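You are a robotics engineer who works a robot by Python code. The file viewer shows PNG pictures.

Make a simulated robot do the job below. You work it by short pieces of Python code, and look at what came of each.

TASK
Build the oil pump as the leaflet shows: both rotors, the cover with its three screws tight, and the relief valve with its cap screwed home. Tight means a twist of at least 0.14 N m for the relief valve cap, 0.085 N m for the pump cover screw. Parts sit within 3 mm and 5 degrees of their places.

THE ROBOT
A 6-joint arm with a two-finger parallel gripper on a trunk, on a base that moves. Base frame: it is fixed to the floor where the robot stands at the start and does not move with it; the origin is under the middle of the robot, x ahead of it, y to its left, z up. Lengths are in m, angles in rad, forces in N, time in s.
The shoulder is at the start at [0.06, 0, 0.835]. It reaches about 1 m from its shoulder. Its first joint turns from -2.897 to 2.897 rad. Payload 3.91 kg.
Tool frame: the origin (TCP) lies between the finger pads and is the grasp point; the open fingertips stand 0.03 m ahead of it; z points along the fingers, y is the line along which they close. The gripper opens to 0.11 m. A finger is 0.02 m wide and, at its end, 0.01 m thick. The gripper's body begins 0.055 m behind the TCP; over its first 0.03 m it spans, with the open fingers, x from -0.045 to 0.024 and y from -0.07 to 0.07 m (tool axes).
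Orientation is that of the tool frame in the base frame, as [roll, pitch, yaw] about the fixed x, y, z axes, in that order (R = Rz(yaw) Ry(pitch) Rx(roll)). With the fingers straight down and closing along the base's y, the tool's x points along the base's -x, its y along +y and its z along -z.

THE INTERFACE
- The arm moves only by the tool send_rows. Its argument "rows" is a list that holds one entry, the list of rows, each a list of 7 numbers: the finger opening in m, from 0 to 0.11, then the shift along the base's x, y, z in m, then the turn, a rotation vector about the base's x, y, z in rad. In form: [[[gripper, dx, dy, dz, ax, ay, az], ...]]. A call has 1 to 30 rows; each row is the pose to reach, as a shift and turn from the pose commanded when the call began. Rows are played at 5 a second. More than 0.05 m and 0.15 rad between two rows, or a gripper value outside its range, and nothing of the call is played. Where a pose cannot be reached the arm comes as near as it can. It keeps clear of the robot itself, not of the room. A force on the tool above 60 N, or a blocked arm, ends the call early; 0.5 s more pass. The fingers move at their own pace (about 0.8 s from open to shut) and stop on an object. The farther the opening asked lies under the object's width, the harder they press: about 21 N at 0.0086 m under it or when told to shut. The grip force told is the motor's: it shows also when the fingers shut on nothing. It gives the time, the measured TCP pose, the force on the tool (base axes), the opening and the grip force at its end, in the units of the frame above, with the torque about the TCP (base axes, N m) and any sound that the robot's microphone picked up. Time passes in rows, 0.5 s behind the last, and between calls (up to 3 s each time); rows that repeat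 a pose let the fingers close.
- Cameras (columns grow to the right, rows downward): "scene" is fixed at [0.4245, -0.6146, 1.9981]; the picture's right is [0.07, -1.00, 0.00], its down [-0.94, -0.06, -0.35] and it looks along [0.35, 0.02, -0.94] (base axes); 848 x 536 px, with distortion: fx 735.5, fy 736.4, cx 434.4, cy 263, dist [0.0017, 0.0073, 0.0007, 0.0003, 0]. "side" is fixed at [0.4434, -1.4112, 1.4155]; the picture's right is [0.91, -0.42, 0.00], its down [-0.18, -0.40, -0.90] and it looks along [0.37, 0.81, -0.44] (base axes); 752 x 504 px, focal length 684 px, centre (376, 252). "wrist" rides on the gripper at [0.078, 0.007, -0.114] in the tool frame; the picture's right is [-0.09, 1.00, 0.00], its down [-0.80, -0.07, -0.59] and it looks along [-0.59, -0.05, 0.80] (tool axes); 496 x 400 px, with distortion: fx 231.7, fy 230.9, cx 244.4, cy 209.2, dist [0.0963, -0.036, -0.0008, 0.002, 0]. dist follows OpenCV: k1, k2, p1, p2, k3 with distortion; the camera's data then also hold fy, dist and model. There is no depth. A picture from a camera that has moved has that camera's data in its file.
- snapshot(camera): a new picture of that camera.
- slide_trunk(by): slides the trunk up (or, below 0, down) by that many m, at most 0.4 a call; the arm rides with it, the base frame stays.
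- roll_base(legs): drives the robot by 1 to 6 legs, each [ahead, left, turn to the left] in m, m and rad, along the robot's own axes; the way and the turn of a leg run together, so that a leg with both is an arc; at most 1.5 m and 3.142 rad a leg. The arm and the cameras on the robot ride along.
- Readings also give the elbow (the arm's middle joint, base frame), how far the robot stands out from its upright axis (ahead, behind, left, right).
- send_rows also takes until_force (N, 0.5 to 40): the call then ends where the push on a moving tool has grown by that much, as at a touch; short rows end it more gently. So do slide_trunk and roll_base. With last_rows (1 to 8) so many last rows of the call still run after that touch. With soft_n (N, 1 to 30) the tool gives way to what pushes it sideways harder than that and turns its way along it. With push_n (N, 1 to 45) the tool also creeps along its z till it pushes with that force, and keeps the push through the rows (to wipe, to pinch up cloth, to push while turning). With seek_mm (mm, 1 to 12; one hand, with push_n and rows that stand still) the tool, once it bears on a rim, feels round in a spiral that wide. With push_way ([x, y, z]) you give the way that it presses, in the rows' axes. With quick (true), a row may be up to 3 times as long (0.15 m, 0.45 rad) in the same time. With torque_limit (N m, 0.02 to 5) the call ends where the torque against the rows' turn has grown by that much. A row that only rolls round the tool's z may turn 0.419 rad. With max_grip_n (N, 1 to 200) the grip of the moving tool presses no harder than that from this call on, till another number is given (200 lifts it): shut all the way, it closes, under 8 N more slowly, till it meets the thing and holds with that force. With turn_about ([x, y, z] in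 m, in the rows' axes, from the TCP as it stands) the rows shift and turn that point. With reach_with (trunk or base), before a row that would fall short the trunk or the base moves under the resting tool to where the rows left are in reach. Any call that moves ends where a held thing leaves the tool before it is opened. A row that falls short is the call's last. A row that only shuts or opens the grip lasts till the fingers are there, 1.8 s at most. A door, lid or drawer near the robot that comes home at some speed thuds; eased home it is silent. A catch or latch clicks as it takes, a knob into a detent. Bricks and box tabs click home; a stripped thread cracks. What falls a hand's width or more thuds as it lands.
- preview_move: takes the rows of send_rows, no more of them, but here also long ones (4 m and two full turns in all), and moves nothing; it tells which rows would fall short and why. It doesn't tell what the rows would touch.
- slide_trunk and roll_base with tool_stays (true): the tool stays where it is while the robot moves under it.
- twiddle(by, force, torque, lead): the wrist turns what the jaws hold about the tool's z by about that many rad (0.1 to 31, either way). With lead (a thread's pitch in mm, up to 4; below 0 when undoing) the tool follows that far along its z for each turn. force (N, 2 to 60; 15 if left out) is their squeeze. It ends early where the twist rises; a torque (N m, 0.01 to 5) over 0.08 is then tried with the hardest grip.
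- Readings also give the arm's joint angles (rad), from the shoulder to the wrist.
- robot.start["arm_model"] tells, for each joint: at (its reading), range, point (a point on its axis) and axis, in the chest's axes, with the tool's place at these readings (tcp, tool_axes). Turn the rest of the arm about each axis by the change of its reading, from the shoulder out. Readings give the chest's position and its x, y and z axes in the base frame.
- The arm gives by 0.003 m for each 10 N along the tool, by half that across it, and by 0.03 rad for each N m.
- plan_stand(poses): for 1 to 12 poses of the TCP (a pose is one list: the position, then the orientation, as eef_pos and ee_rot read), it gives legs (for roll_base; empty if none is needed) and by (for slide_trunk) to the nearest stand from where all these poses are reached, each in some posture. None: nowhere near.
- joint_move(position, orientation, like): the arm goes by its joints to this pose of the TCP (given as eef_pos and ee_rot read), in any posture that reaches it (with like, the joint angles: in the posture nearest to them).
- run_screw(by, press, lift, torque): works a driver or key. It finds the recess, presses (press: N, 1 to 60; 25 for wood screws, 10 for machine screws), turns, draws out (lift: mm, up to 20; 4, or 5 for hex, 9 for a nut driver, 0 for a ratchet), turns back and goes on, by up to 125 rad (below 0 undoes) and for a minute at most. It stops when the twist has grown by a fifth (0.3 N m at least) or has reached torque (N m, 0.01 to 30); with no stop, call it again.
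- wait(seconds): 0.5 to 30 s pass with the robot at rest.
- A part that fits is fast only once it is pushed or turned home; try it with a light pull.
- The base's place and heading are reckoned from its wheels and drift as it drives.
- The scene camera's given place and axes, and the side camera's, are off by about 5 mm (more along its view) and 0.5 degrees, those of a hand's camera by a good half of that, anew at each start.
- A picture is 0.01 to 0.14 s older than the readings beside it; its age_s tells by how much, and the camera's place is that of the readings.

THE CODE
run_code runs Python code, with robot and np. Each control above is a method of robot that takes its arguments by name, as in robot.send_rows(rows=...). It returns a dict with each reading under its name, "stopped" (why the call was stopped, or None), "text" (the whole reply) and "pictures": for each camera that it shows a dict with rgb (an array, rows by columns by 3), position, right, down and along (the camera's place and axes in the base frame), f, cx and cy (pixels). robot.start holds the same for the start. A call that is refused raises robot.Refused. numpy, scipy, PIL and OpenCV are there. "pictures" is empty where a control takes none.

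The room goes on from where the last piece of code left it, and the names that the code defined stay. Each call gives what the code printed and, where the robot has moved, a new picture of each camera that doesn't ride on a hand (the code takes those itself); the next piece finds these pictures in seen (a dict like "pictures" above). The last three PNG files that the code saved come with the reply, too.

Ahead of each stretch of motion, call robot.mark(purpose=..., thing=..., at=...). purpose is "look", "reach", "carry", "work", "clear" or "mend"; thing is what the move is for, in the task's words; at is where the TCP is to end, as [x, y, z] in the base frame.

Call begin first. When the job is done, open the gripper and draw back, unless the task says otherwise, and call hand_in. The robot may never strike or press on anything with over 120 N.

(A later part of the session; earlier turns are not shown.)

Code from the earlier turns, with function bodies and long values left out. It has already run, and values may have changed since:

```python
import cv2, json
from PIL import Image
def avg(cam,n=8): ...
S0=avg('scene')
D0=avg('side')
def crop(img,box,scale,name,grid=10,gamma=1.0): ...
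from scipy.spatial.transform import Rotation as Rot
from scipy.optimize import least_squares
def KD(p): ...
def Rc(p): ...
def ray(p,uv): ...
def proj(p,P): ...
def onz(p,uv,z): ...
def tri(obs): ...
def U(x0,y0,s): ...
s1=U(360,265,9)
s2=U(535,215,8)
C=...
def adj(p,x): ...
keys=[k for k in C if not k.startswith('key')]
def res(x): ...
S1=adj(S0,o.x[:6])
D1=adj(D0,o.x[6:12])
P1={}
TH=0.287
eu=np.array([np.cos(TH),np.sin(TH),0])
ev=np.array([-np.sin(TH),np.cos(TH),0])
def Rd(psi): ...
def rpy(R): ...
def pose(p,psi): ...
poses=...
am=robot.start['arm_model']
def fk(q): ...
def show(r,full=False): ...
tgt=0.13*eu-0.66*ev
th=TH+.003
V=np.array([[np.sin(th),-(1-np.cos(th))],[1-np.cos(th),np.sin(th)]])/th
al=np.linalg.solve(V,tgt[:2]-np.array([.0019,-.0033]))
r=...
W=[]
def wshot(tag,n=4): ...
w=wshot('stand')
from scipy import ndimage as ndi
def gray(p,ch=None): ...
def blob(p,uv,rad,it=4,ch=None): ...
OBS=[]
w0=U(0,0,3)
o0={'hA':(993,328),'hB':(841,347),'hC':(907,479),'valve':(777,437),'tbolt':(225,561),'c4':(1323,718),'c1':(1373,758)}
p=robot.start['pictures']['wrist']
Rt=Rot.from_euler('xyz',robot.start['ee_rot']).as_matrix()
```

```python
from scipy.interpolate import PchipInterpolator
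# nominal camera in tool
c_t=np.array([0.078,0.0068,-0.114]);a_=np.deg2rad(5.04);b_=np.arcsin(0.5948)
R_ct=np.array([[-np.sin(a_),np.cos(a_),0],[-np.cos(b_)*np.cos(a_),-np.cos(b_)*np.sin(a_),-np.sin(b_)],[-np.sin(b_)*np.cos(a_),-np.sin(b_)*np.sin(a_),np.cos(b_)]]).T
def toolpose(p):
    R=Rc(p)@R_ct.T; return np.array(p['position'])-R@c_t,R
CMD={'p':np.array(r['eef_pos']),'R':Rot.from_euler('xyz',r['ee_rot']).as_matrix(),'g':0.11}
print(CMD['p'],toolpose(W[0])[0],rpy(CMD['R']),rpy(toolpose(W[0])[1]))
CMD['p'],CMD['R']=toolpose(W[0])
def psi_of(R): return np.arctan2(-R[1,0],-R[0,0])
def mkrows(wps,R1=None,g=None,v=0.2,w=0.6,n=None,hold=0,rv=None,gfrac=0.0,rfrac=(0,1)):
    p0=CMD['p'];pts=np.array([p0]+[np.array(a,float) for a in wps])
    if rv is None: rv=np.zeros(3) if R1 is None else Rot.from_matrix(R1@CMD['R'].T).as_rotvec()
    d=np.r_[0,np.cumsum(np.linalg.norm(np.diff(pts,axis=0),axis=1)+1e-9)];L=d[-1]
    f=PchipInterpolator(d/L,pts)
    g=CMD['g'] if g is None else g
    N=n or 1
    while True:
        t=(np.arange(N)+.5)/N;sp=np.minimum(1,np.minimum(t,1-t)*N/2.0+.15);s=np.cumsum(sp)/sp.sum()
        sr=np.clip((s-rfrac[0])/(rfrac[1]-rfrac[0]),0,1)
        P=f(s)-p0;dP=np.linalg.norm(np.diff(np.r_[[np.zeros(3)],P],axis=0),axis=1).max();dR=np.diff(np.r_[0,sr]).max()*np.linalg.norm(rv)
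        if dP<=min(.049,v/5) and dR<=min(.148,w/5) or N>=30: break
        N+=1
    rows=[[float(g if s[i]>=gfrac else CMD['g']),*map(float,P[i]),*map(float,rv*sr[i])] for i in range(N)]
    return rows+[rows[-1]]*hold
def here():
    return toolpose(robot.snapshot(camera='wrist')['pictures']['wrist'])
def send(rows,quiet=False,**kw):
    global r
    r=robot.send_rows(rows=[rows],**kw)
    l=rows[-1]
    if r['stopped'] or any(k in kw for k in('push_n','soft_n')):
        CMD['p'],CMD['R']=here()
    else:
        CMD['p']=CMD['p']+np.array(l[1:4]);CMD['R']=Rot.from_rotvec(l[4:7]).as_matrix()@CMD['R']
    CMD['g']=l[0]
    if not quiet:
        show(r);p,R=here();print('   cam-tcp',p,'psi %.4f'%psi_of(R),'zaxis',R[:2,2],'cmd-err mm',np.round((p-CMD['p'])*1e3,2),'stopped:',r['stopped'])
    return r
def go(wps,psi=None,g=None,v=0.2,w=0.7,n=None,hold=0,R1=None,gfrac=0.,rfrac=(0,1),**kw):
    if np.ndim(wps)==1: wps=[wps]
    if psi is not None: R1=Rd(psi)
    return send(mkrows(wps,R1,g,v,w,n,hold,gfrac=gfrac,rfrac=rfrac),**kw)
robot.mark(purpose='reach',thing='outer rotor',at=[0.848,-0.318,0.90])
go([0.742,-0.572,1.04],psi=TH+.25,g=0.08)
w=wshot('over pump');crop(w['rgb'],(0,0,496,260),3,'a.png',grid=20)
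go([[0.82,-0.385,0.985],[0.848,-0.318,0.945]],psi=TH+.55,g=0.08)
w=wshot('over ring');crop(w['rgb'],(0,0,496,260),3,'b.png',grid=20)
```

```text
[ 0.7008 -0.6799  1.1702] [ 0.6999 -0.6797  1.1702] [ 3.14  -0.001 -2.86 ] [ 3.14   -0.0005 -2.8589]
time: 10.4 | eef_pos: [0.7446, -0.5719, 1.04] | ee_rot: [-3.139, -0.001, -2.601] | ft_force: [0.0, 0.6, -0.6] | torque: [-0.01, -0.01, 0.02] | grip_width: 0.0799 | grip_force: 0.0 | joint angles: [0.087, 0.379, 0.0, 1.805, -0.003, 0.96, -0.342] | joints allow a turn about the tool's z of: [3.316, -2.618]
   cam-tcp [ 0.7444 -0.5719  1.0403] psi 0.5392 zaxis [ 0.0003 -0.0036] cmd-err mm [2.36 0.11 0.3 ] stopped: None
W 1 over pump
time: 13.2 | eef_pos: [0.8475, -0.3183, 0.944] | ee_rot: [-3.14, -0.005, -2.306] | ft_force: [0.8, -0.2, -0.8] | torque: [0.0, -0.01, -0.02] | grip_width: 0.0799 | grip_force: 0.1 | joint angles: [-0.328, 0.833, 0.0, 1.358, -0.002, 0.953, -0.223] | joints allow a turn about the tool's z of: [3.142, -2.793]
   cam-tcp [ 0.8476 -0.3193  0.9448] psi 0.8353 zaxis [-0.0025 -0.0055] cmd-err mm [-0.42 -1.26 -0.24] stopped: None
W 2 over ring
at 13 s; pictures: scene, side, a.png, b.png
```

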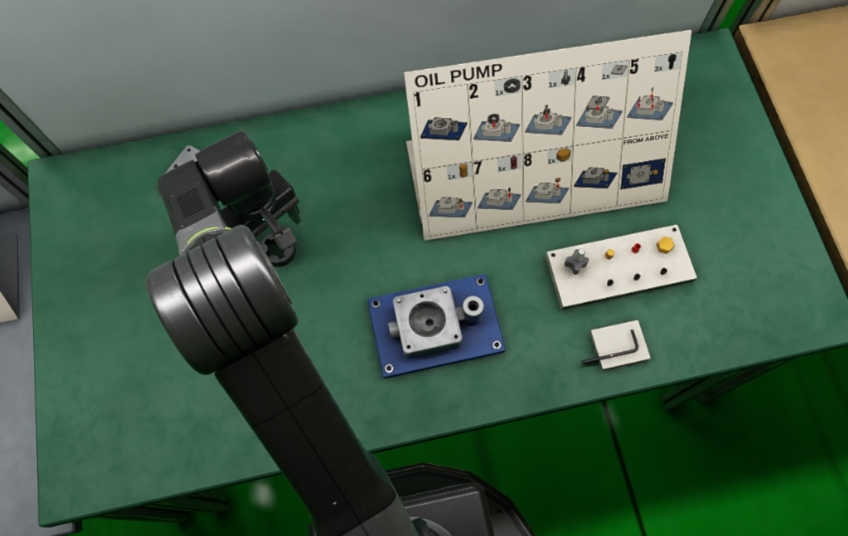

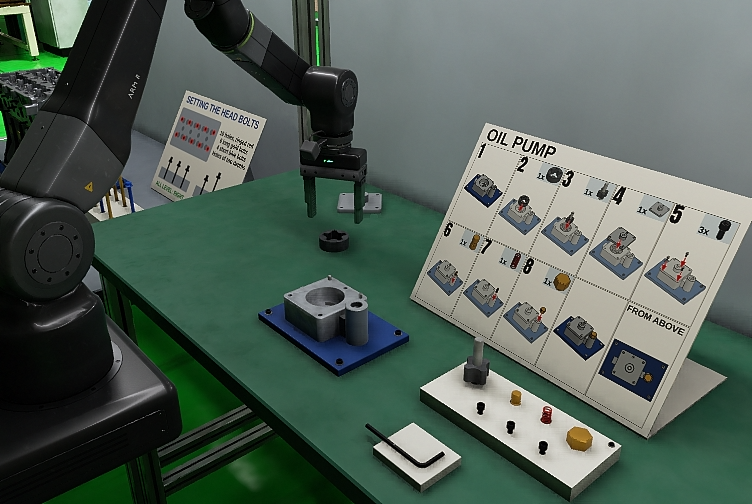

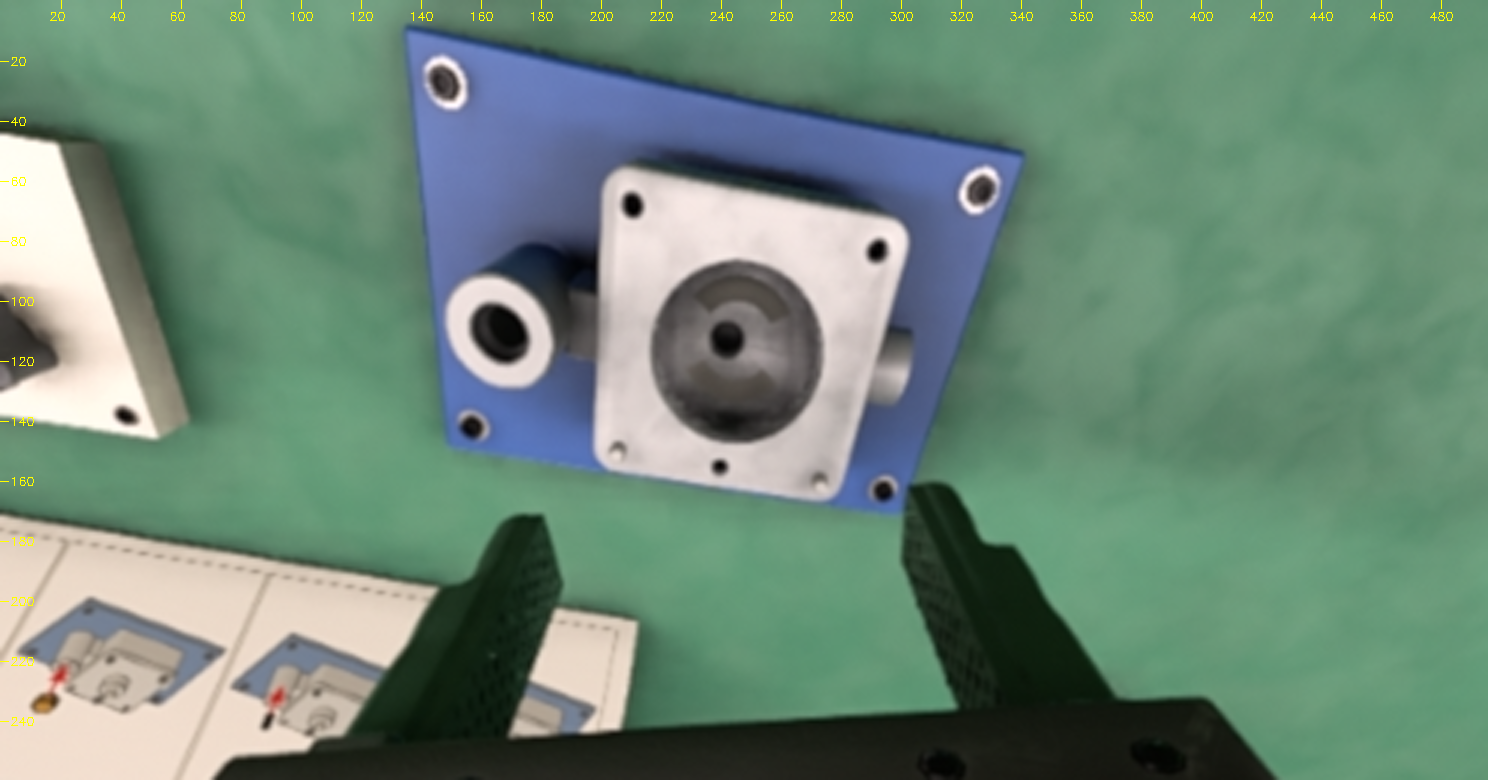

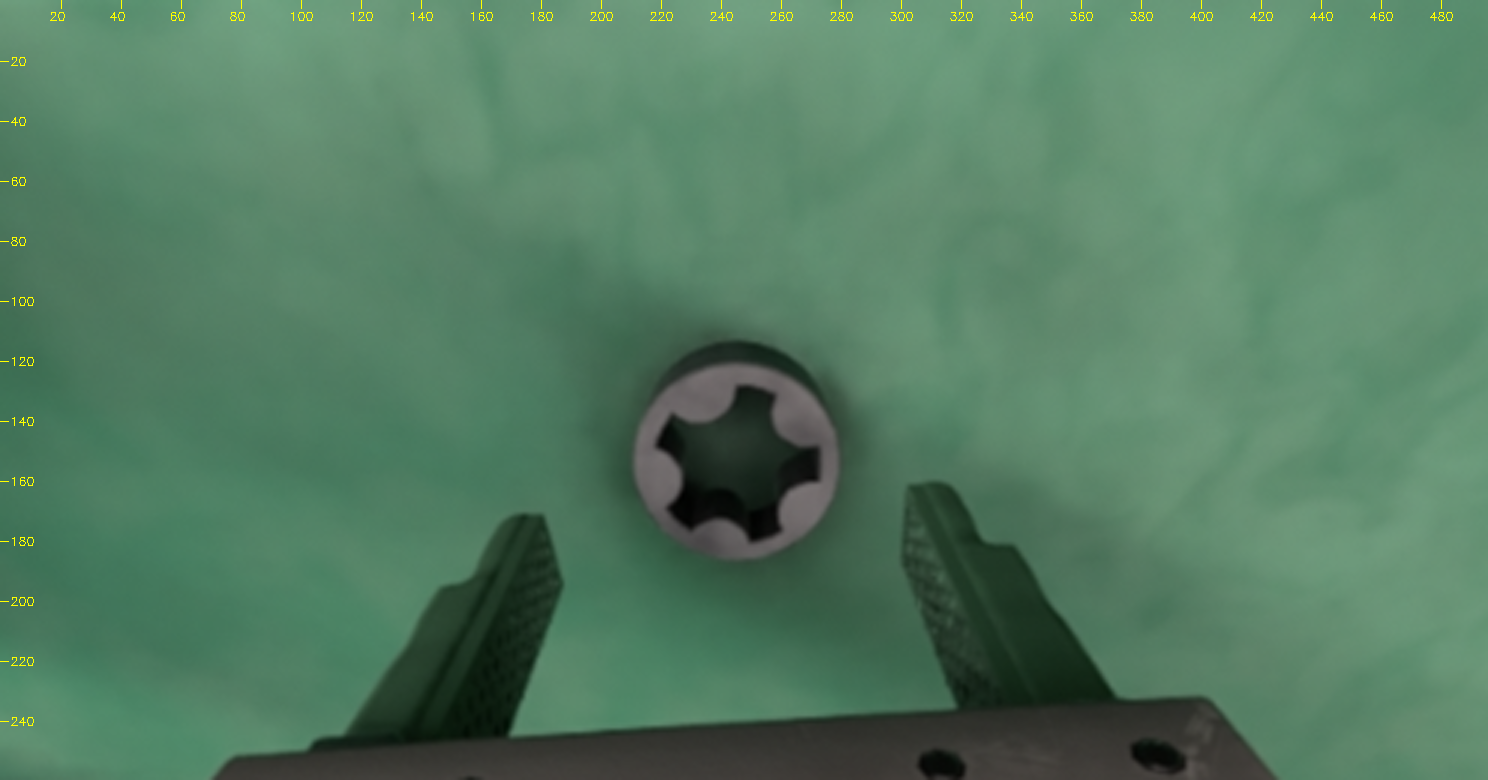

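```python
def circ(c,rad,ang): return np.array(c)+rad*np.c_[np.cos(ang),np.sin(ang),0*ang]
def edgepts(p,P,Pn,srch,pol=0,ch=None):
    uv=proj(p,P);n=proj(p,Pn)-uv;n/=np.linalg.norm(n,axis=1)[:,None]
    t=np.arange(-srch-1,srch+1.01,.1)
    X=uv[:,0,None]+n[:,0,None]*t;Y=uv[:,1,None]+n[:,1,None]*t
    if pol==0:
        G=np.sqrt(sum(ndi.gaussian_filter1d(ndi.map_coordinates(p['rgb'][...,k].astype(float),[Y,X],order=3,mode='nearest'),5,axis=1,order=1)**2 for k in range(3)))
    else:
        G=pol*ndi.gaussian_filter1d(ndi.map_coordinates(gray(p,ch),[Y,X],order=3,mode='nearest'),5,axis=1,order=1)
    G=G[:,10:-10]*10;t=t[10:-10];j=G.argmax(1)
    st=G[np.arange(len(j)),j]*((j>0)&(j<len(t)-1))
    return uv+n*t[j][:,None],st
def fitcirc(p,c,rad,srch=3,pol=0,ch=None,ang=None,fixr=False,minst=4,it=3):
    c=np.array(c,float);ang=np.linspace(0,2*np.pi,90,endpoint=False) if ang is None else ang
    for i in range(it):
        uv,st=edgepts(p,circ(c,rad,ang),circ(c,rad*1.02,ang),srch if i==0 else min(srch,1.5),pol,ch)
        m=st>minst;Q=onz(p,uv[m],c[2])[:,:2]
        f=lambda x:np.linalg.norm(Q-x[:2],axis=1)-(rad if fixr else x[2])
        o=least_squares(f,[c[0],c[1],rad],loss='cauchy',f_scale=.0003,x_scale=1e-3);c[:2]=o.x[:2]
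        if not fixr: rad=o.x[2]
    return c,rad,np.median(np.abs(o.fun))*1e3,int(m.sum())
def cam(i): return {'S':S0,'D':D0}[i] if isinstance(i,str) else W[i]
off=np.array([-.0052,.0046,0])
CIR=[] # (cam, name, edge uv)
def addcirc(i,p,name,c,rad,sg=.12,**kw):
    c,rad,e,n=fitcirc(p,c,rad,**kw);print(i,name,c,'r %.2f'%(rad*1e3),'e %.2f'%e,n)
    global OBS
    OBS=[o for o in OBS if not(o[0]==i and o[1]==name)]+[(i,name,proj(p,c),sg)]
    CIR.append((i,name,rad/np.linalg.norm(c-p['position'])));return c,rad
for i,p in(('S',S1),('D',D1)):
    addcirc(i,p,'bore',P1['bore'],.0275,pol=1,srch=2)
    addcirc(i,p,'valve',P1['valve'],.0078,pol=1,srch=2)
    addcirc(i,p,'ring',P1['ring'],.027,pol=-1,ch=(1,-.7,.3),srch=1.5,sg=.25)
addcirc(0,W[0],'bore',P1['bore']+off,.0275,pol=1)
addcirc(0,W[0],'valve',P1['valve']+off,.0078,pol=1,srch=2)
addcirc(1,W[1],'bore',onz(W[1],w0(737,356),.9105),.0275,pol=1)
addcirc(1,W[1],'valve',onz(W[1],w0(500,333),.9283),.0078,pol=1)
addcirc(2,W[2],'ring',onz(W[2],w0(736,468),.8793),.027,pol=-1,ch=(1,-.7,.3),srch=4)
def addblob(i,name,uv,rad,sg=.12):
    global OBS
    uv=blob(cam(i),uv,rad);OBS=[o for o in OBS if not(o[0]==i and o[1]==name)]+[(i,name,uv,sg)];return uv
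for k,v in {'hA':(878,250),'hB':(632,205),'hC':(720,467)}.items(): addblob(1,k,w0(*v),6)
addblob(1,'tbolt2',w0(125,415),6,.25);addblob(0,'tbolt2',w0(544,536),3.5,.25);addblob('S','tbolt2',s2(145,319),3.5,.25)
addblob(1,'pilot',w0(727,340),9,.2);addblob(0,'pilot',w0(896,398),6,.2);addblob('S','pilot',s1(625,516),6,.2)
for k,v in {'pFL':(1025,154),'pFR':(405,26),'pBR':(447,446)}.items(): OBS.append((1,k,w0(*v),.6))
FING=[((.01,-.0552,.03),(159.3,172.8)),((-.01,-.0552,.03),(167.0,195.6)),((.01,.0552,.03),(325.1,159.3)),((-.01,.0552,.03),(321.7,184.6))]
CT=dict(W[0]);CT['position']=c_t;CT['right'],CT['down'],CT['along']=R_ct.T
for P,uv in FING: print(proj(CT,P)-uv)
def wcam(p,he,d=None):
    t,R=toolpose(p)
    if d is not None: t=t+d[:3];R=Rot.from_rotvec(d[3:]).as_matrix()@R
    q=dict(p);q['position']=t+R@(c_t+he[:3]);q['right'],q['down'],q['along']=(R@Rot.from_rotvec(he[3:]).as_matrix()@R_ct).T
    q['t']=t;q['R']=R
    return q
PW={k:v+off for k,v in P1.items()};PW['tbolt2']=np.array([.868,-.772,.88]);PW['pilot']=np.array([.735,-.58,.89])
LEV=[['hA','hB','hC','bore'],['pFL','pFR','pBR'],['tFL','tFR','tBR'],['kBL','kBR','kFR','kFL'],['c1','c2','c3','c4'],['tbolt','tbolt2']]
ZOBS=[]
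def BA(sp=.0003,sr=.001,verbose=True):
    global HE,S2,D2,WD,FS
    names=sorted({o[1] for o in OBS});ids=sorted({o[0] for o in OBS if not isinstance(o[0],str)})
    by={}
    for o in OBS: by.setdefault(o[0],[]).append(o)
    by={i:(np.array([names.index(o[1]) for o in l]),np.array([o[2] for o in l]),np.array([o[3] for o in l])) for i,l in by.items()}
    n0=20+6*len(ids)
    def cams(x):
        c={'S':adj(S0,x[6:12]),'D':adj(D0,x[12:18])}
        for j,i in enumerate(ids): c[i]=wcam(W[i],x[:6],x[20+6*j:26+6*j])
        return c
    def f(x):
        c=cams(x);X=x[n0:].reshape(-1,3);rr=[]
        for i,(ix,uv,sg) in by.items(): rr.append(((proj(c[i],X[ix])-uv)/sg[:,None]).ravel())
        rr+=[x[:3]/.003,x[3:6]/.005,x[6:9]/.01,x[9:12]/.01,x[12:15]/.01,x[15:18]/.01,x[18:20]/.0007]
        rr.append((x[20:n0].reshape(-1,6)/np.r_[[sp]*3,[sr]*3]).ravel())
        ct=adj(CT,x[:6]);FP=np.array([a for a,b in FING]);FP=FP+np.c_[np.sign(FP[:,0])*x[18],0*FP[:,0],0*FP[:,0]+x[19]]
        rr.append((proj(ct,FP)-np.array([b for a,b in FING])).ravel()/.4)
        for g in LEV:
            z=np.array([X[names.index(k),2] for k in g]);rr.append((z-z.mean())/.0003)
        for k,z,s_ in ZOBS: rr.append([(X[names.index(k),2]-z)/s_])
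        return np.concatenate(rr)
    o=least_squares(f,np.r_[np.zeros(n0),np.array([PW[k] for k in names]).ravel()],x_scale=1e-3,loss='soft_l1',f_scale=2)
    x=o.x;HE=x[:6];c=cams(x);S2,D2=c['S'],c['D'];X=x[n0:].reshape(-1,3);FS=x[18:20]
    sd=np.sqrt(np.diag(np.linalg.pinv(o.jac.T@o.jac)))
    WD={i:x[20+6*j:26+6*j] for j,i in enumerate(ids)}
    for j,k in enumerate(names): PW[k]=X[j]
    print('cost',o.cost,len(o.fun)-len(x),'HE',HE*1e3,'sd',sd[:6]*1e3,'fing',FS*1e3)
    if verbose:
        for i in ids: print(' view',i,np.round(WD[i]*1e3,2))
        for j,k in enumerate(names):
            if k[0] not in 'kt' and k[:2] not in('pF','pB'): print(' ',k,X[j],np.round(sd[n0+3*j:n0+3*j+3]*1e3,2),[(o_[0],np.round(proj(c[o_[0]],X[j])-o_[2],1).tolist()) for o_ in OBS if o_[1]==k and np.abs(proj(c[o_[0]],X[j])-o_[2]).max()>.35])
BA()
```

```text
S bore [ 0.7389 -0.5814  0.9104] r 28.59 e 0.14 90
S valve [ 0.7596 -0.6505  0.9283] r 8.25 e 0.15 90
S ring [ 0.8531 -0.3249  0.8793] r 27.69 e 0.16 90
D bore [ 0.7389 -0.581   0.9104] r 28.75 e 0.16 90
D valve [ 0.7594 -0.6506  0.9283] r 8.14 e 0.20 90
D ring [ 0.854  -0.3249  0.8793] r 27.70 e 0.53 89
0 bore [ 0.7335 -0.5764  0.9104] r 28.50 e 0.16 90
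0 valve [ 0.7545 -0.6456  0.9283] r 7.92 e 0.02 90
1 bore [ 0.7346 -0.5764  0.9105] r 28.84 e 0.01 90
1 valve [ 0.7555 -0.6461  0.9283] r 8.44 e 0.09 90
2 ring [ 0.8475 -0.3191  0.8793] r 27.95 e 0.09 90
[ 3.0014 -2.996 ]
[ 3.6817 -1.1207]
[ 2.5993 -3.1127]
[ 2.1763 -1.7394]
cost 26.07024850350381 115 HE [ 0.3399  1.8128  1.6552 -0.6628  1.1942 -0.8657] sd [0.3842 0.3424 0.7793 1.8492 2.1258 1.6067] fing [-0.6297 -0.0988]
 view 0 [ 0.28 -0.04  0.05 -0.16 -0.48 -0.11]
 view 1 [-0.35  0.04 -0.07  0.16  0.64 -0.07]
 view 2 [ 0.06 -0.01  0.02 -0.01 -0.04  0.  ]
  bore [ 0.7319 -0.5753  0.9111] [0.48 0.34 1.23] []
  c1 [ 0.9505 -0.1039  0.8702] [1.17 1.45 2.  ] []
  c2 [ 1.0168 -0.1359  0.8704] [1.3  1.4  2.01] []
  c3 [ 0.9848 -0.2027  0.8704] [1.17 1.19 1.94] []
  c4 [ 0.9185 -0.1706  0.8701] [1.03 1.24 1.93] []
  cap [ 0.8927 -0.9523  0.8914] [1.26 1.19 1.38] []
  cboss [ 0.9707 -0.1551  0.8859] [1.3  1.46 2.1 ] []
  dL [ 0.7563 -0.5294  0.9183] [0.61 0.6  1.37] []
  dR [ 0.7775 -0.6     0.9176] [0.68 0.57 1.34] []
  hA [ 0.686  -0.5506  0.9112] [0.41 0.38 1.22] []
  hB [ 0.7072 -0.6213  0.911 ] [0.47 0.35 1.2 ] []
  hC [ 0.7683 -0.5644  0.9112] [0.54 0.35 1.23] []
  pilot [ 0.7332 -0.5787  0.8883] [0.69 0.43 2.2 ] []
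  plunger [ 0.8707 -0.862   0.8924] [1.12 0.96 1.37] []
  ring [ 0.8447 -0.3191  0.8807] [0.61 0.59 1.64] []
  s1 [ 0.8201 -0.8617  0.8915] [1.02 0.94 1.35] []
  s2 [ 0.8332 -0.9045  0.8912] [1.09 1.04 1.36] []
  s3 [ 0.8463 -0.9477  0.891 ] [1.18 1.16 1.37] []
  shaft [ 0.849  -0.8062  0.9417] [0.99 0.78 1.28] []
  spring [ 0.8836 -0.905   0.8954] [1.19 1.06 1.37] []
  valve [ 0.7528 -0.6442  0.9286] [0.54 0.35 1.16] []
at 13 s; pictures: none, as the robot has not moved
```

```python
def WC(i): return wcam(W[i],HE,WD.get(i if i>=0 else len(W)+i))
def ortho(p,c,half,res=0.0001,name=None,gamma=.8,rot=TH):
    n=int(2*half/res);a=(np.arange(n)-n/2+.5)*res
    A,B=np.meshgrid(a,a);e1=np.array([np.sin(rot),-np.cos(rot),0]);e2=-np.array([np.cos(rot),np.sin(rot),0])
    P=np.array(c)+A[...,None]*e1+B[...,None]*e2
    uv=proj(p,P.reshape(-1,3)).reshape(n,n,2).astype(np.float32)
    im=cv2.remap(p['rgb'],uv[...,0],uv[...,1],cv2.INTER_CUBIC);im=(255*(im/255.)**gamma).astype(np.uint8)
    if name: Image.fromarray(im).save(name)
    return im
def phase(p,c,r0,r1,n,ch=None):
    ang=np.linspace(0,2*np.pi,360,endpoint=False);g=gray(p,ch);s=0
    for rad in np.linspace(r0,r1,6):
        uv=proj(p,circ(c,rad,ang));s=s+(ndi.map_coordinates(g,[uv[:,1],uv[:,0]],order=1)*np.exp(1j*n*ang)).mean()
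    return np.angle(s)/n,abs(s)/6
print('ring tooth dir',phase(WC(2),PW['ring'],.017,.021,5,(1,-.7,.3)),phase(S2,PW['ring'],.017,.021,5,(1,-.7,.3)))
# ring height from the side view
for z in (.858,.860,.861,.862,.864):
    print(z,fitcirc(D2,np.r_[PW['ring'][:2],z],.0276,pol=1,srch=2,ang=np.linspace(-2.9,-1.0,30),fixr=True)[0]-PW['ring'])
robot.mark(purpose='reach',thing='outer rotor',at=[0.8447,-0.3191,0.9027])
go([[0.8449,-0.3186,0.92],[0.8449,-0.3186,0.9027]],psi=TH+.55,g=0.07,v=.08)
w=wshot('at ring open')
print(fitcirc(WC(-1),PW['ring'],.0277,pol=-1,ch=(1,-.7,.3)))
crop(w['rgb'],(130,100,370,260),5,'a.png',grid=20)
```

```text
ring tooth dir (np.float64(0.5372491800143007), np.float64(18.016014701206753)) (np.float64(0.5383503806387406), np.float64(15.024060250680103))
0.858 [ 0.0017  0.0042 -0.0227]
0.86 [ 0.0002  0.0004 -0.0207]
0.861 [-0.0006 -0.0015 -0.0197]
0.862 [-0.0013 -0.0035 -0.0187]
0.864 [-0.0027 -0.0073 -0.0167]
time: 14.5 | eef_pos: [0.8465, -0.319, 0.9021] | ee_rot: [-3.14, -0.005, -2.306] | ft_force: [0.4, -0.1, 0.1] | torque: [0.02, -0.02, 0.02] | grip_width: 0.0699 | grip_force: 0.0 | joint angles: [-0.33, 0.902, 0.0, 1.379, -0.003, 0.866, -0.222] | joints allow a turn about the tool's z of: [3.142, -2.793]
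   cam-tcp [ 0.8441 -0.3193  0.9023] psi 0.8345 zaxis [-0.0035 -0.0046] cmd-err mm [-0.78 -0.7  -0.44] stopped: None
W 3 at ring open
(array([ 0.8432, -0.3188,  0.8807]), np.float64(0.027648932996635425), np.float64(0.15551981058875217), 89)
at 14 s; pictures: scene, side, a.png
```

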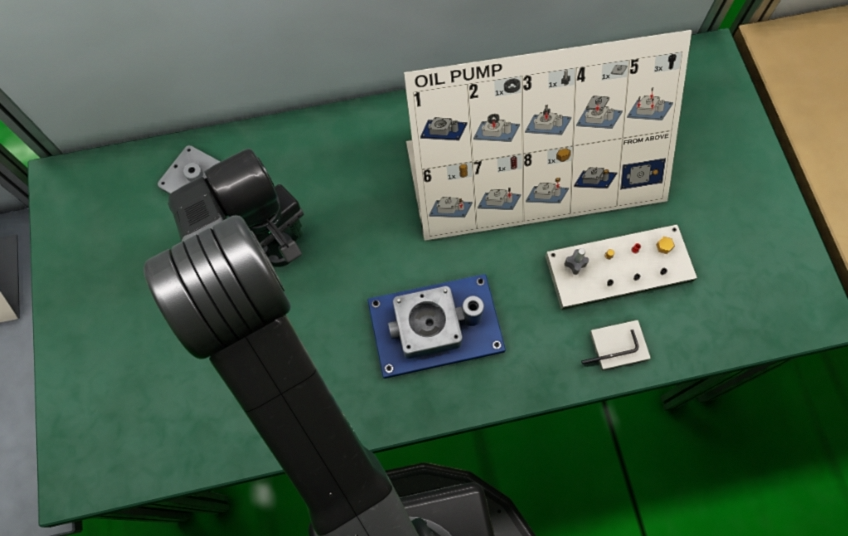

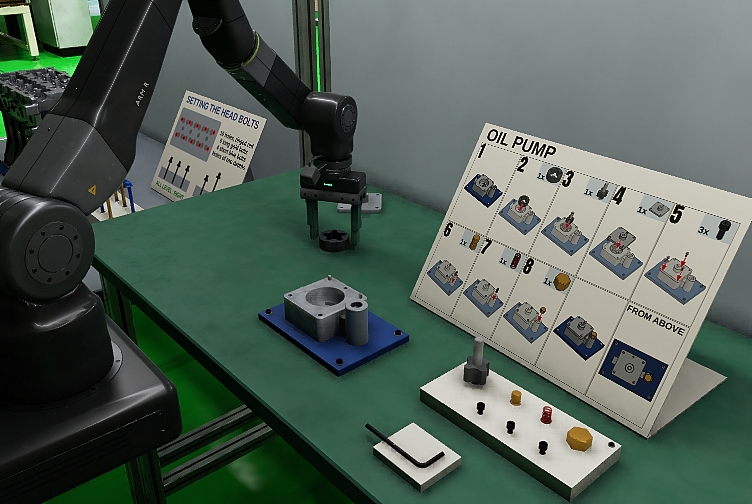

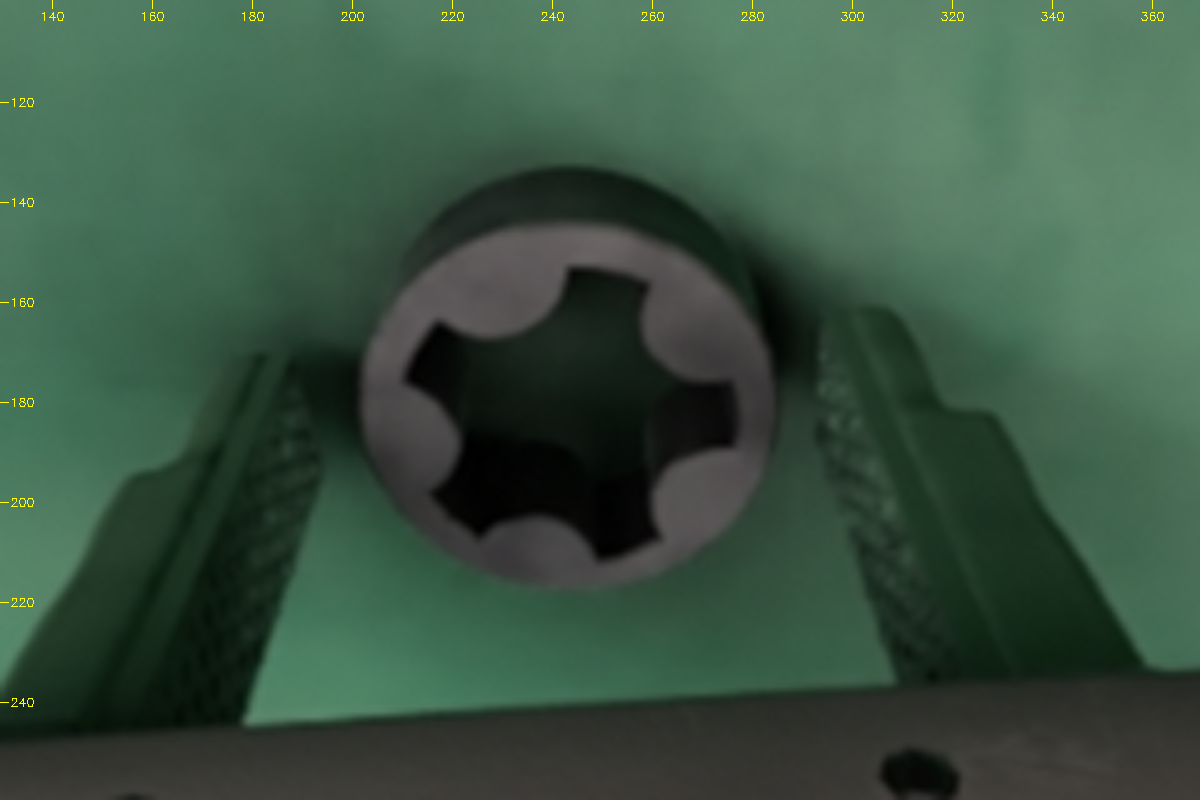

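```python
LOG=[]
def send(rows,quiet=False,**kw):
    global r
    r=robot.send_rows(rows=[rows],**kw)
    l=rows[-1];p,R=here();free=not(r['stopped'] or any(k in kw for k in('push_n','soft_n')))
    if not free:
        CMD['p'],CMD['R']=meas()
    else:
        CMD['p']=CMD['p']+np.array(l[1:4]);CMD['R']=Rot.from_rotvec(l[4:7]).as_matrix()@CMD['R']
    CMD['g']=l[0]
    LOG.append(dict(free=free,cmd=CMD['p'].copy(),cmdR=CMD['R'].copy(),cam=p,camR=R,eef=np.array(r['eef_pos']),rot=np.array(r['ee_rot']),q=np.array(r['joint angles']),chest=np.array(r['chest position']),cax=np.array(r['chest axes']),trunk=r['trunk travel left (down, up)']))
    if not quiet:
        show(r);print('   cmd',CMD['p'],'cam-cmd',np.round((p-CMD['p'])*1e3,1),'eef-cmd',np.round((r['eef_pos']-CMD['p'])*1e3,1),'fk-cmd',np.round((fkw(r)-CMD['p'])*1e3,1),'psi %.4f'%psi_of(R),'zax',R[:2,2],'trunk',r['trunk travel left (down, up)'][1],'stopped:',r['stopped'])
    return r
def fkw(r): return np.array([.3015,-.5975,1.125-r['trunk travel left (down, up)'][1]])+Rot.from_euler('z',.2816).apply(fk(r['joint angles'])[0])
def meas():
    p,R=here();return (p+r['eef_pos'])/2,Rot.from_matrix([R,Rot.from_euler('xyz',r['ee_rot']).as_matrix()]).mean().as_matrix()
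def grip(g,**kw): return send([[g,0,0,0,0,0,0]],**kw)
def wshot(tag,n=4):
    ims=[]
    for i in range(n):
        q=robot.snapshot(camera='wrist');p=q['pictures']['wrist'];ims.append(p['rgb'].astype(np.float32))
    p=dict(p);p['rgb']=np.clip(np.mean(ims,0)+.5,0,255).astype(np.uint8);p['tag']=tag
    p['eef']=np.array(r['eef_pos']);p['rot']=np.array(r['ee_rot']);p['gw']=r['grip_width'];p['cmd']=CMD['p'].copy();p['q']=np.array(r['joint angles']);p['fk']=fkw(r)
    W.append(p);print('W',len(W)-1,tag);return p
grip(0.0)
w=wshot('ring gripped')
print(fitcirc(WC(-1),PW['ring'],.0277,pol=-1,ch=(1,-.7,.3)))
robot.mark(purpose='carry',thing='outer rotor',at=[0.732,-0.5753,0.943])
if r['grip_width']>.05:
    go([[0.8449,-0.3186,0.95],[0.82,-0.375,0.985],[0.745,-0.545,0.985],[0.7319,-0.5753,0.975]],psi=0.898,v=.2)
    w=wshot('ring over bore');crop(w['rgb'],(100,40,400,260),4,'a.png',grid=20)
```

```text
time: 15.7 | eef_pos: [0.8464, -0.3193, 0.9023] | ee_rot: [3.141, 0.001, -2.306] | ft_force: [-0.5, -0.1, 0.1] | mean force: [0.0, 0.24, 0.05] | torque: [0.02, 0.03, 0.0] | grip_width: 0.0556 | grip_force: 20.5 | joint angles: [-0.33, 0.899, 0.0, 1.384, 0.0, 0.857, -0.225] | joints allow a turn about the tool's z of: [3.142, -2.793]
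   cmd [ 0.8449 -0.3186  0.9027] cam-cmd [ 0.2 -1.3 -0.5] eef-cmd [ 1.5 -0.7 -0.4] fk-cmd [-1.9 -2.   0.1] psi 0.8355 zax [-0.0002  0.0018] trunk 0.051 stopped: None
W 4 ring gripped
(array([ 0.8451, -0.3204,  0.8807]), np.float64(0.02765755980315053), np.float64(0.18471947902806013), 83)
time: 19.1 | eef_pos: [0.7319, -0.5747, 0.9754] | ee_rot: [-3.137, -0.002, -2.249] | ft_force: [-0.2, 0.6, -2.1] | torque: [-0.03, 0.01, -0.04] | grip_width: 0.0556 | grip_force: 21.2 | joint angles: [0.089, 0.483, 0.0, 1.906, -0.007, 0.75, -0.695] | joints allow a turn about the tool's z of: [3.665, -2.269]
   cmd [ 0.7319 -0.5753  0.975 ] cam-cmd [-0.8  0.   0.6] eef-cmd [-0.   0.6  0.4] fk-cmd [-1.2 -0.1  1.6] psi 0.8925 zax [ 0.0029 -0.0046] trunk 0.051 stopped: None
W 5 ring over bore
at 19 s; pictures: scene, side, a.png
```

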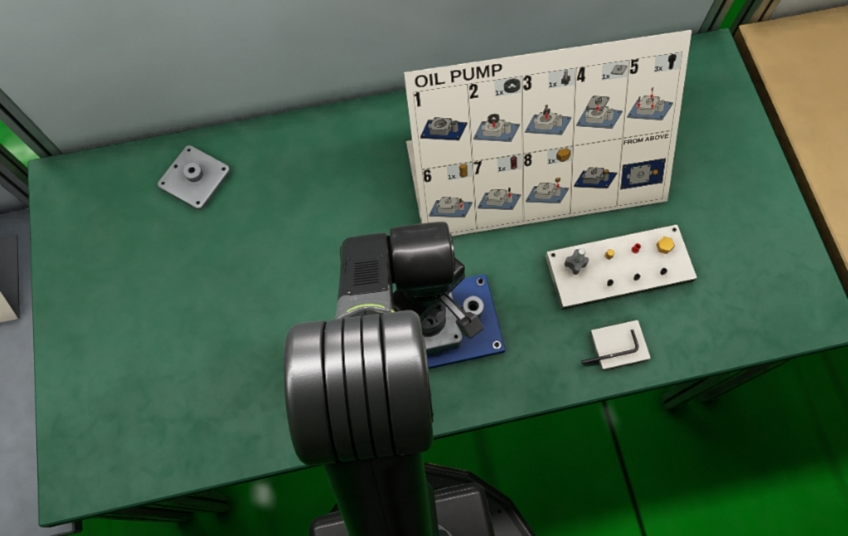

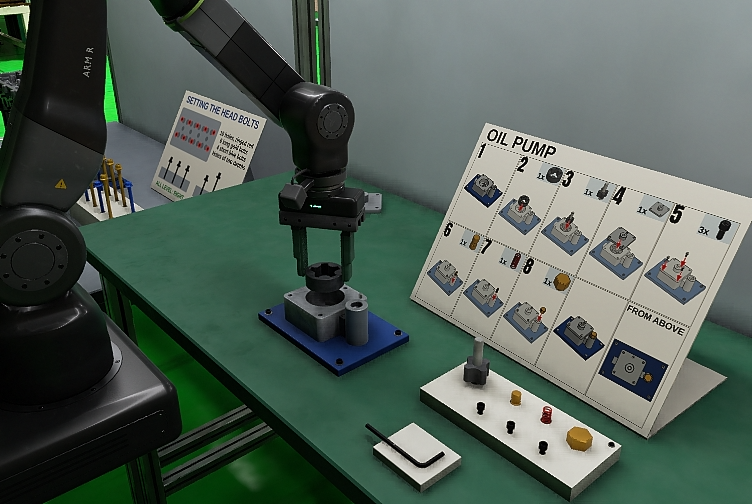

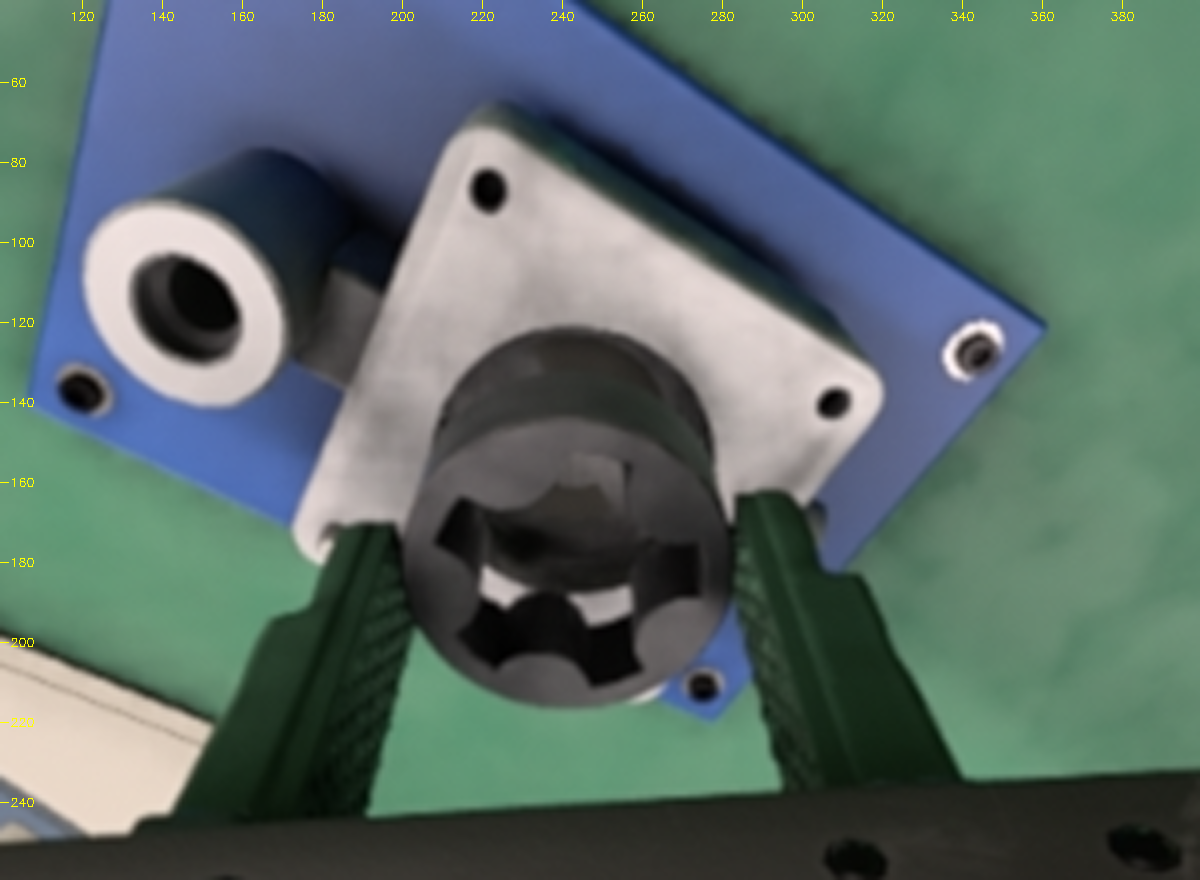

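```python
def addpump(i,holes=('hA','hB','hC'),valve=True,bore=None,rad=.0048):
    p=WC(i)
    for k in holes:
        addblob(i,k,proj(p,PW[k]),rad*240/np.linalg.norm(PW[k]-p['position'])*1.25,.15)
    if valve: addcirc(i,p,'valve',PW['valve'],.008,pol=1,sg=.15)
    if bore is not None: addcirc(i,p,'bore',PW['bore'],.0285,pol=1,ang=bore,sg=.2)
addcirc(3,WC(3),'ring',PW['ring'],.0277,pol=-1,ch=(1,-.7,.3),sg=.2)
addpump(5,('hA','hB'),bore=.9+np.r_[np.linspace(np.pi-1.1,np.pi+1.1,40),np.linspace(.12,.4,8),np.linspace(-.7,-.4,8)])
w5=U(100,40,4);OBS+=[(5,'pFL',w5(1047,326),.6),(5,'pBR',w5(26,402),.6)]
BA(.0007,.002)
def tcam(): return adj(CT,HE)
c,rad,e,n=fitcirc(tcam() | {'rgb':W[4]['rgb']},[0,0,.0218],.0277,pol=-1,ch=(1,-.7,.3));print('ring in tool W4',c,rad,e,n)
c,rad,e,n=fitcirc(tcam() | {'rgb':W[5]['rgb']},[0,0,.0218],.0277,pol=0,srch=2);print('ring in tool W5',c,rad,e,n)
p=WC(5);print('bore in tool',p['R'].T@(PW['bore']-p['t']),p['t'],p['R'][:,2])
a=cv2.cvtColor(W[3]['rgb'],cv2.COLOR_RGB2GRAY)[0:120,60:440].astype(np.float32);b=cv2.cvtColor(W[4]['rgb'],cv2.COLOR_RGB2GRAY)[0:120,60:440].astype(np.float32)
hp=lambda x:cv2.GaussianBlur(x,(0,0),1.5)-cv2.GaussianBlur(x,(0,0),8)
print(cv2.findTransformECC(hp(a),hp(b),np.eye(2,3,dtype=np.float32),cv2.MOTION_TRANSLATION))
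print(proj(W[3],[.8,-.37,.86])-proj(W[4],[.8,-.37,.86]))
crop(seen['side']['rgb'],(275,235,385,330),10,'a.png',gamma=.7)
```

```text
3 ring [ 0.8432 -0.3188  0.8807] r 27.65 e 0.16 89
5 valve [ 0.7516 -0.644   0.9286] r 8.51 e 0.12 90
5 bore [ 0.7307 -0.5754  0.9111] r 28.54 e 0.07 55
cost 26.164452342461367 129 HE [ 0.0691  1.6077  1.4822 -1.6118  3.2629 -1.3915] sd [0.43   0.412  0.7838 2.1011 2.5255 1.9073] fing [-0.6344 -0.0796]
 view 0 [ 0.27 -0.12  0.06 -0.59 -0.25 -0.08]
 view 1 [-0.68  0.13 -0.42  0.23  0.98 -0.04]
 view 2 [-0.53  0.28 -0.08  0.14  0.26 -0.  ]
 view 3 [ 0.52 -0.18  0.14 -0.03 -0.09 -0.  ]
 view 5 [ 0.42 -0.14  0.29  0.37  0.09 -0.53]
  bore [ 0.7314 -0.5752  0.9103] [0.53 0.44 1.31] []
  c1 [ 0.95   -0.103   0.8689] [1.41 1.72 2.07] []
  c2 [ 1.0164 -0.1351  0.8691] [1.56 1.65 2.08] []
  c3 [ 0.9845 -0.202   0.8691] [1.4  1.41 2.01] []
  c4 [ 0.9181 -0.1698  0.8689] [1.24 1.47 2.  ] []
  cap [ 0.8926 -0.9527  0.8905] [1.34 1.4  1.51] []
  cboss [ 0.9703 -0.1543  0.8846] [1.51 1.68 2.16] []
  dL [ 0.7558 -0.5292  0.9175] [0.66 0.66 1.44] []
  dR [ 0.7771 -0.5999  0.9167] [0.73 0.63 1.42] []
  hA [ 0.6854 -0.5505  0.9105] [0.47 0.48 1.3 ] []
  hB [ 0.7067 -0.6213  0.9103] [0.52 0.44 1.29] []
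  hC [ 0.7678 -0.5643  0.9104] [0.59 0.44 1.32] []
  pilot [ 0.7327 -0.5786  0.8875] [0.72 0.51 2.27] []
  plunger [ 0.8705 -0.8623  0.8915] [1.18 1.12 1.49] []
  ring [ 0.8443 -0.3185  0.8796] [0.8  0.82 1.72] []
  s1 [ 0.8199 -0.862   0.8906] [1.08 1.09 1.47] []
  s2 [ 0.833  -0.9049  0.8904] [1.16 1.22 1.48] []
  s3 [ 0.8461 -0.9482  0.8901] [1.25 1.36 1.5 ] []
  shaft [ 0.8489 -0.8064  0.9409] [1.06 0.92 1.38] []
  spring [ 0.8834 -0.9054  0.8945] [1.26 1.25 1.49] []
  valve [ 0.7525 -0.6442  0.9278] [0.59 0.45 1.25] []
ring in tool W4 [ 0.0003 -0.0004  0.0218] 0.027673388837597894 0.18008964750629644 83
ring in tool W5 [0.0004 0.     0.0218] 0.027605551959133678 0.19946620629298847 81
bore in tool [-0.0002  0.0005  0.0655] [ 0.7315 -0.5754  0.9759] [ 0.0028 -0.0042 -1.    ]
(0.9442715505674049, array([[1.    , 0.    , 0.0183],
       [0.    , 1.    , 0.0828]], dtype=float32))
[-1.9122  1.3206]
at 19 s; pictures: a.png
```

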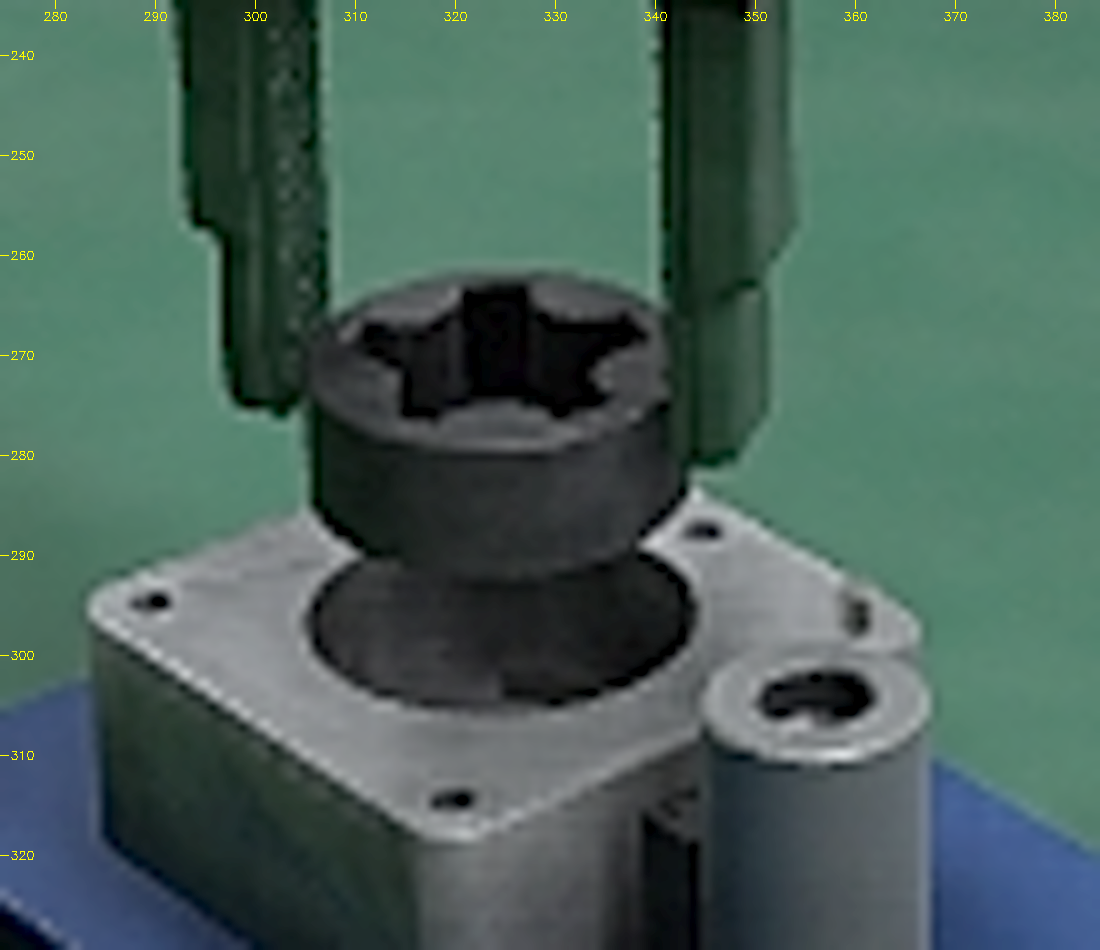

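```python
for i,(c,ps) in enumerate([(toolpose(W[0])[0],.2822),([0.742,-0.572,1.04],TH+.25),([0.848,-0.318,0.945],TH+.55),([0.8449,-0.3186,0.9027],TH+.55),([0.8449,-0.3186,0.9027],TH+.55),([0.7319,-0.5753,0.975],.898)]):
    W[i]['cmd']=np.array(c);W[i]['cmdR']=Rd(ps)
_ws=wshot
def wshot(tag,n=4):
    p=_ws(tag,n);p['cmdR']=CMD['R'].copy();return p
MIX=[0.,0.]
def basepose(p):
    key=tuple(MIX)
    if p.get('_k')!=key:
        t,R=toolpose(p);t=(t+p['eef'])/2;R=Rot.from_matrix([R,Rot.from_euler('xyz',p['rot']).as_matrix()]).mean().as_matrix()
        t=t*(1-MIX[0])+p['cmd']*MIX[0];R=Rot.from_rotvec(MIX[1]*Rot.from_matrix(p['cmdR']@R.T).as_rotvec()).as_matrix()@R
        p['_k']=key;p['_b']=(t,R)
    return p['_b']
def wcam(p,he,d=None):
    t,R=basepose(p)
    if d is not None: t=t+d[:3];R=Rot.from_rotvec(d[3:]).as_matrix()@R
    q=dict(p);q['position']=t+R@(c_t+he[:3]);q['right'],q['down'],q['along']=(R@Rot.from_rotvec(he[3:]).as_matrix()@R_ct).T
    q['t']=t;q['R']=R
    return q
for m in ([0,0],[1,1],[.5,.5]):
    MIX[:]=m;BA(.0005,.002,False)
    c,rad,e,n=fitcirc(tcam() | {'rgb':W[5]['rgb']},[0,0,.9025-PW['ring'][2]],.0277,pol=0,srch=2)
    p=WC(5);print(m,'ring in tool',c,rad,'bore - ring',PW['bore']-(p['t']+p['R']@c),PW['bore'],p['R'][:,2])
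    for i in WD: print('   ',i,np.round(WD[i]*1e3,1))
print(fitcirc(D2|{'rgb':avg('side')['rgb']},[.7314,-.5752,.933],.0277,pol=0,srch=2,ang=np.linspace(-3.3,-.5,40),fixr=True))
```

```text
cost 25.84426478457318 129 HE [ 0.1462  1.6039  1.4937 -1.7108  2.8497 -1.2762] sd [0.4119 0.3911 0.781  2.0298 2.3679 1.788 ] fing [-0.6294 -0.0782]
[0, 0] ring in tool [-0.0002 -0.0001  0.0229] 0.027843589511211648 bore - ring [-0.0003  0.0002 -0.0427] [ 0.7317 -0.5751  0.9102] [ 0.0026 -0.0043 -1.    ]
    0 [ 0.1  0.   0.  -0.3 -0.2  0.4]
    1 [-0.5  0.2 -0.3  0.4  1.2 -0.6]
    2 [ 0.   0.1  0.   0.1 -0.  -0. ]
    3 [-0.1 -0.  -0.  -0.   0.   0. ]
    5 [ 0.4 -0.3  0.3  0.2 -0.  -0.5]
cost 31.893743717580577 129 HE [ 0.2014  1.7478  1.6213 -1.1394  2.1219 -0.7592] sd [0.4157 0.3965 0.7821 2.0445 2.4053 1.8218] fing [-0.6342 -0.0667]
[1, 1] ring in tool [-0.0013 -0.0001  0.0248] 0.028243114722790567 bore - ring [-0.0009 -0.0002 -0.0415] [ 0.7316 -0.5747  0.9089] [ 0.0001  0.0001 -1.    ]
    0 [-0.2 -0.   0.1  0.9  1.1  0.1]
    1 [ 1.3  0.2 -0.2 -0.3 -1.   2.1]
    2 [-0.4 -0.  -0.1 -0.   0.4  0. ]
    3 [ 0.1  0.1  0.1  0.  -0.  -0. ]
    5 [-0.3 -0.2  0.2  0.1 -0.1 -4.1]
cost 26.165988579656467 129 HE [ 0.1863  1.6859  1.566  -1.4053  2.3806 -0.946 ] sd [0.4114 0.3908 0.781  2.024  2.3616 1.7913] fing [-0.6318 -0.0745]
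[0.5, 0.5] ring in tool [-0.0007 -0.0001  0.0238] 0.028041523713007308 bore - ring [-0.0006  0.     -0.0421] [ 0.7316 -0.5749  0.9096] [ 0.0013 -0.0021 -1.    ]
    0 [-0.1 -0.   0.   0.3  0.5  0.3]
    1 [ 0.3  0.2 -0.3  0.  -0.1  0.8]
    2 [-0.2  0.  -0.1  0.   0.2  0. ]
    3 [ 0.  0.  0.  0. -0. -0.]
    5 [-0.  -0.2  0.3  0.2 -0.  -2.2]
(array([ 0.7312, -0.5776,  0.933 ]), 0.0277, np.float64(0.18837912785349062), 38)
at 19 s; pictures: none, as the robot has not moved
```

```python
MIX[:]=[.3,.3];BA(.0005,.002,False)
def down(xy,z_fast,z_end,step=.0015,f=3,g=None,psi=None,**kw):
    p0=CMD['p'];g=CMD['g'] if g is None else g
    rv=np.zeros(3) if psi is None else Rot.from_matrix(Rd(psi)@CMD['R'].T).as_rotvec()
    n1=max(1,int(np.ceil((p0[2]-z_fast)/.005)));n2=int(np.ceil((z_fast-z_end)/step-1e-6))
    zs=np.r_[np.linspace(p0[2],z_fast,n1+1)[1:],np.linspace(z_fast,z_end,n2+1)[1:]]
    k=min(2,n1)
    rows=[[g,*map(float,(np.array(xy[:2])-p0[:2])*min(1,(i+1)/k)),float(z-p0[2]),*map(float,rv*min(1,(i+1)/k))] for i,z in enumerate(zs)]
    return send(rows,until_force=f,**kw)
robot.mark(purpose='carry',thing='outer rotor',at=[0.7316,-0.5752,0.941])
down([0.7316,-0.5752],0.955,0.939,.002,f=4)
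w=wshot('ring in bore');crop(w['rgb'],(100,40,400,260),4,'a.png',grid=20)
crop(avg('side')['rgb'],(275,235,385,330),10,'b.png',gamma=.7)
```

```text
cost 25.309186343939075 129 HE [ 0.1699  1.6535  1.5358 -1.5292  2.5728 -1.0686] sd [0.4108 0.3901 0.7808 2.0229 2.3558 1.7856] fing [-0.6308 -0.0764]
time: 22.2 | eef_pos: [0.7321, -0.5734, 0.9418] | ee_rot: [-3.137, -0.002, -2.249] | ft_force: [0.8, -0.3, -1.1] | torque: [0.03, 0.0, 0.01] | grip_width: 0.0556 | grip_force: 21.4 | joint angles: [0.089, 0.562, 0.0, 1.93, -0.005, 0.648, -0.695] | joints allow a turn about the tool's z of: [3.665, -2.269] | stopped in row 13: the force on the tool changed by as much as was asked; the commanded pose now lies on the row's line, as far along as the tool got
   cmd [ 0.7316 -0.5741  0.9422] cam-cmd [-0.5 -0.7  0.4] eef-cmd [ 0.5  0.7 -0.4] fk-cmd [-1.5 -1.1  0.8] psi 0.8916 zax [ 0.0013 -0.0034] trunk 0.051 stopped: stopped in row 13: the force on the tool changed by as much as was asked; the commanded pose now lies on the row's line, as far along as the tool got
W 6 ring in bore
at 22 s; pictures: scene, side, a.png, b.png
```

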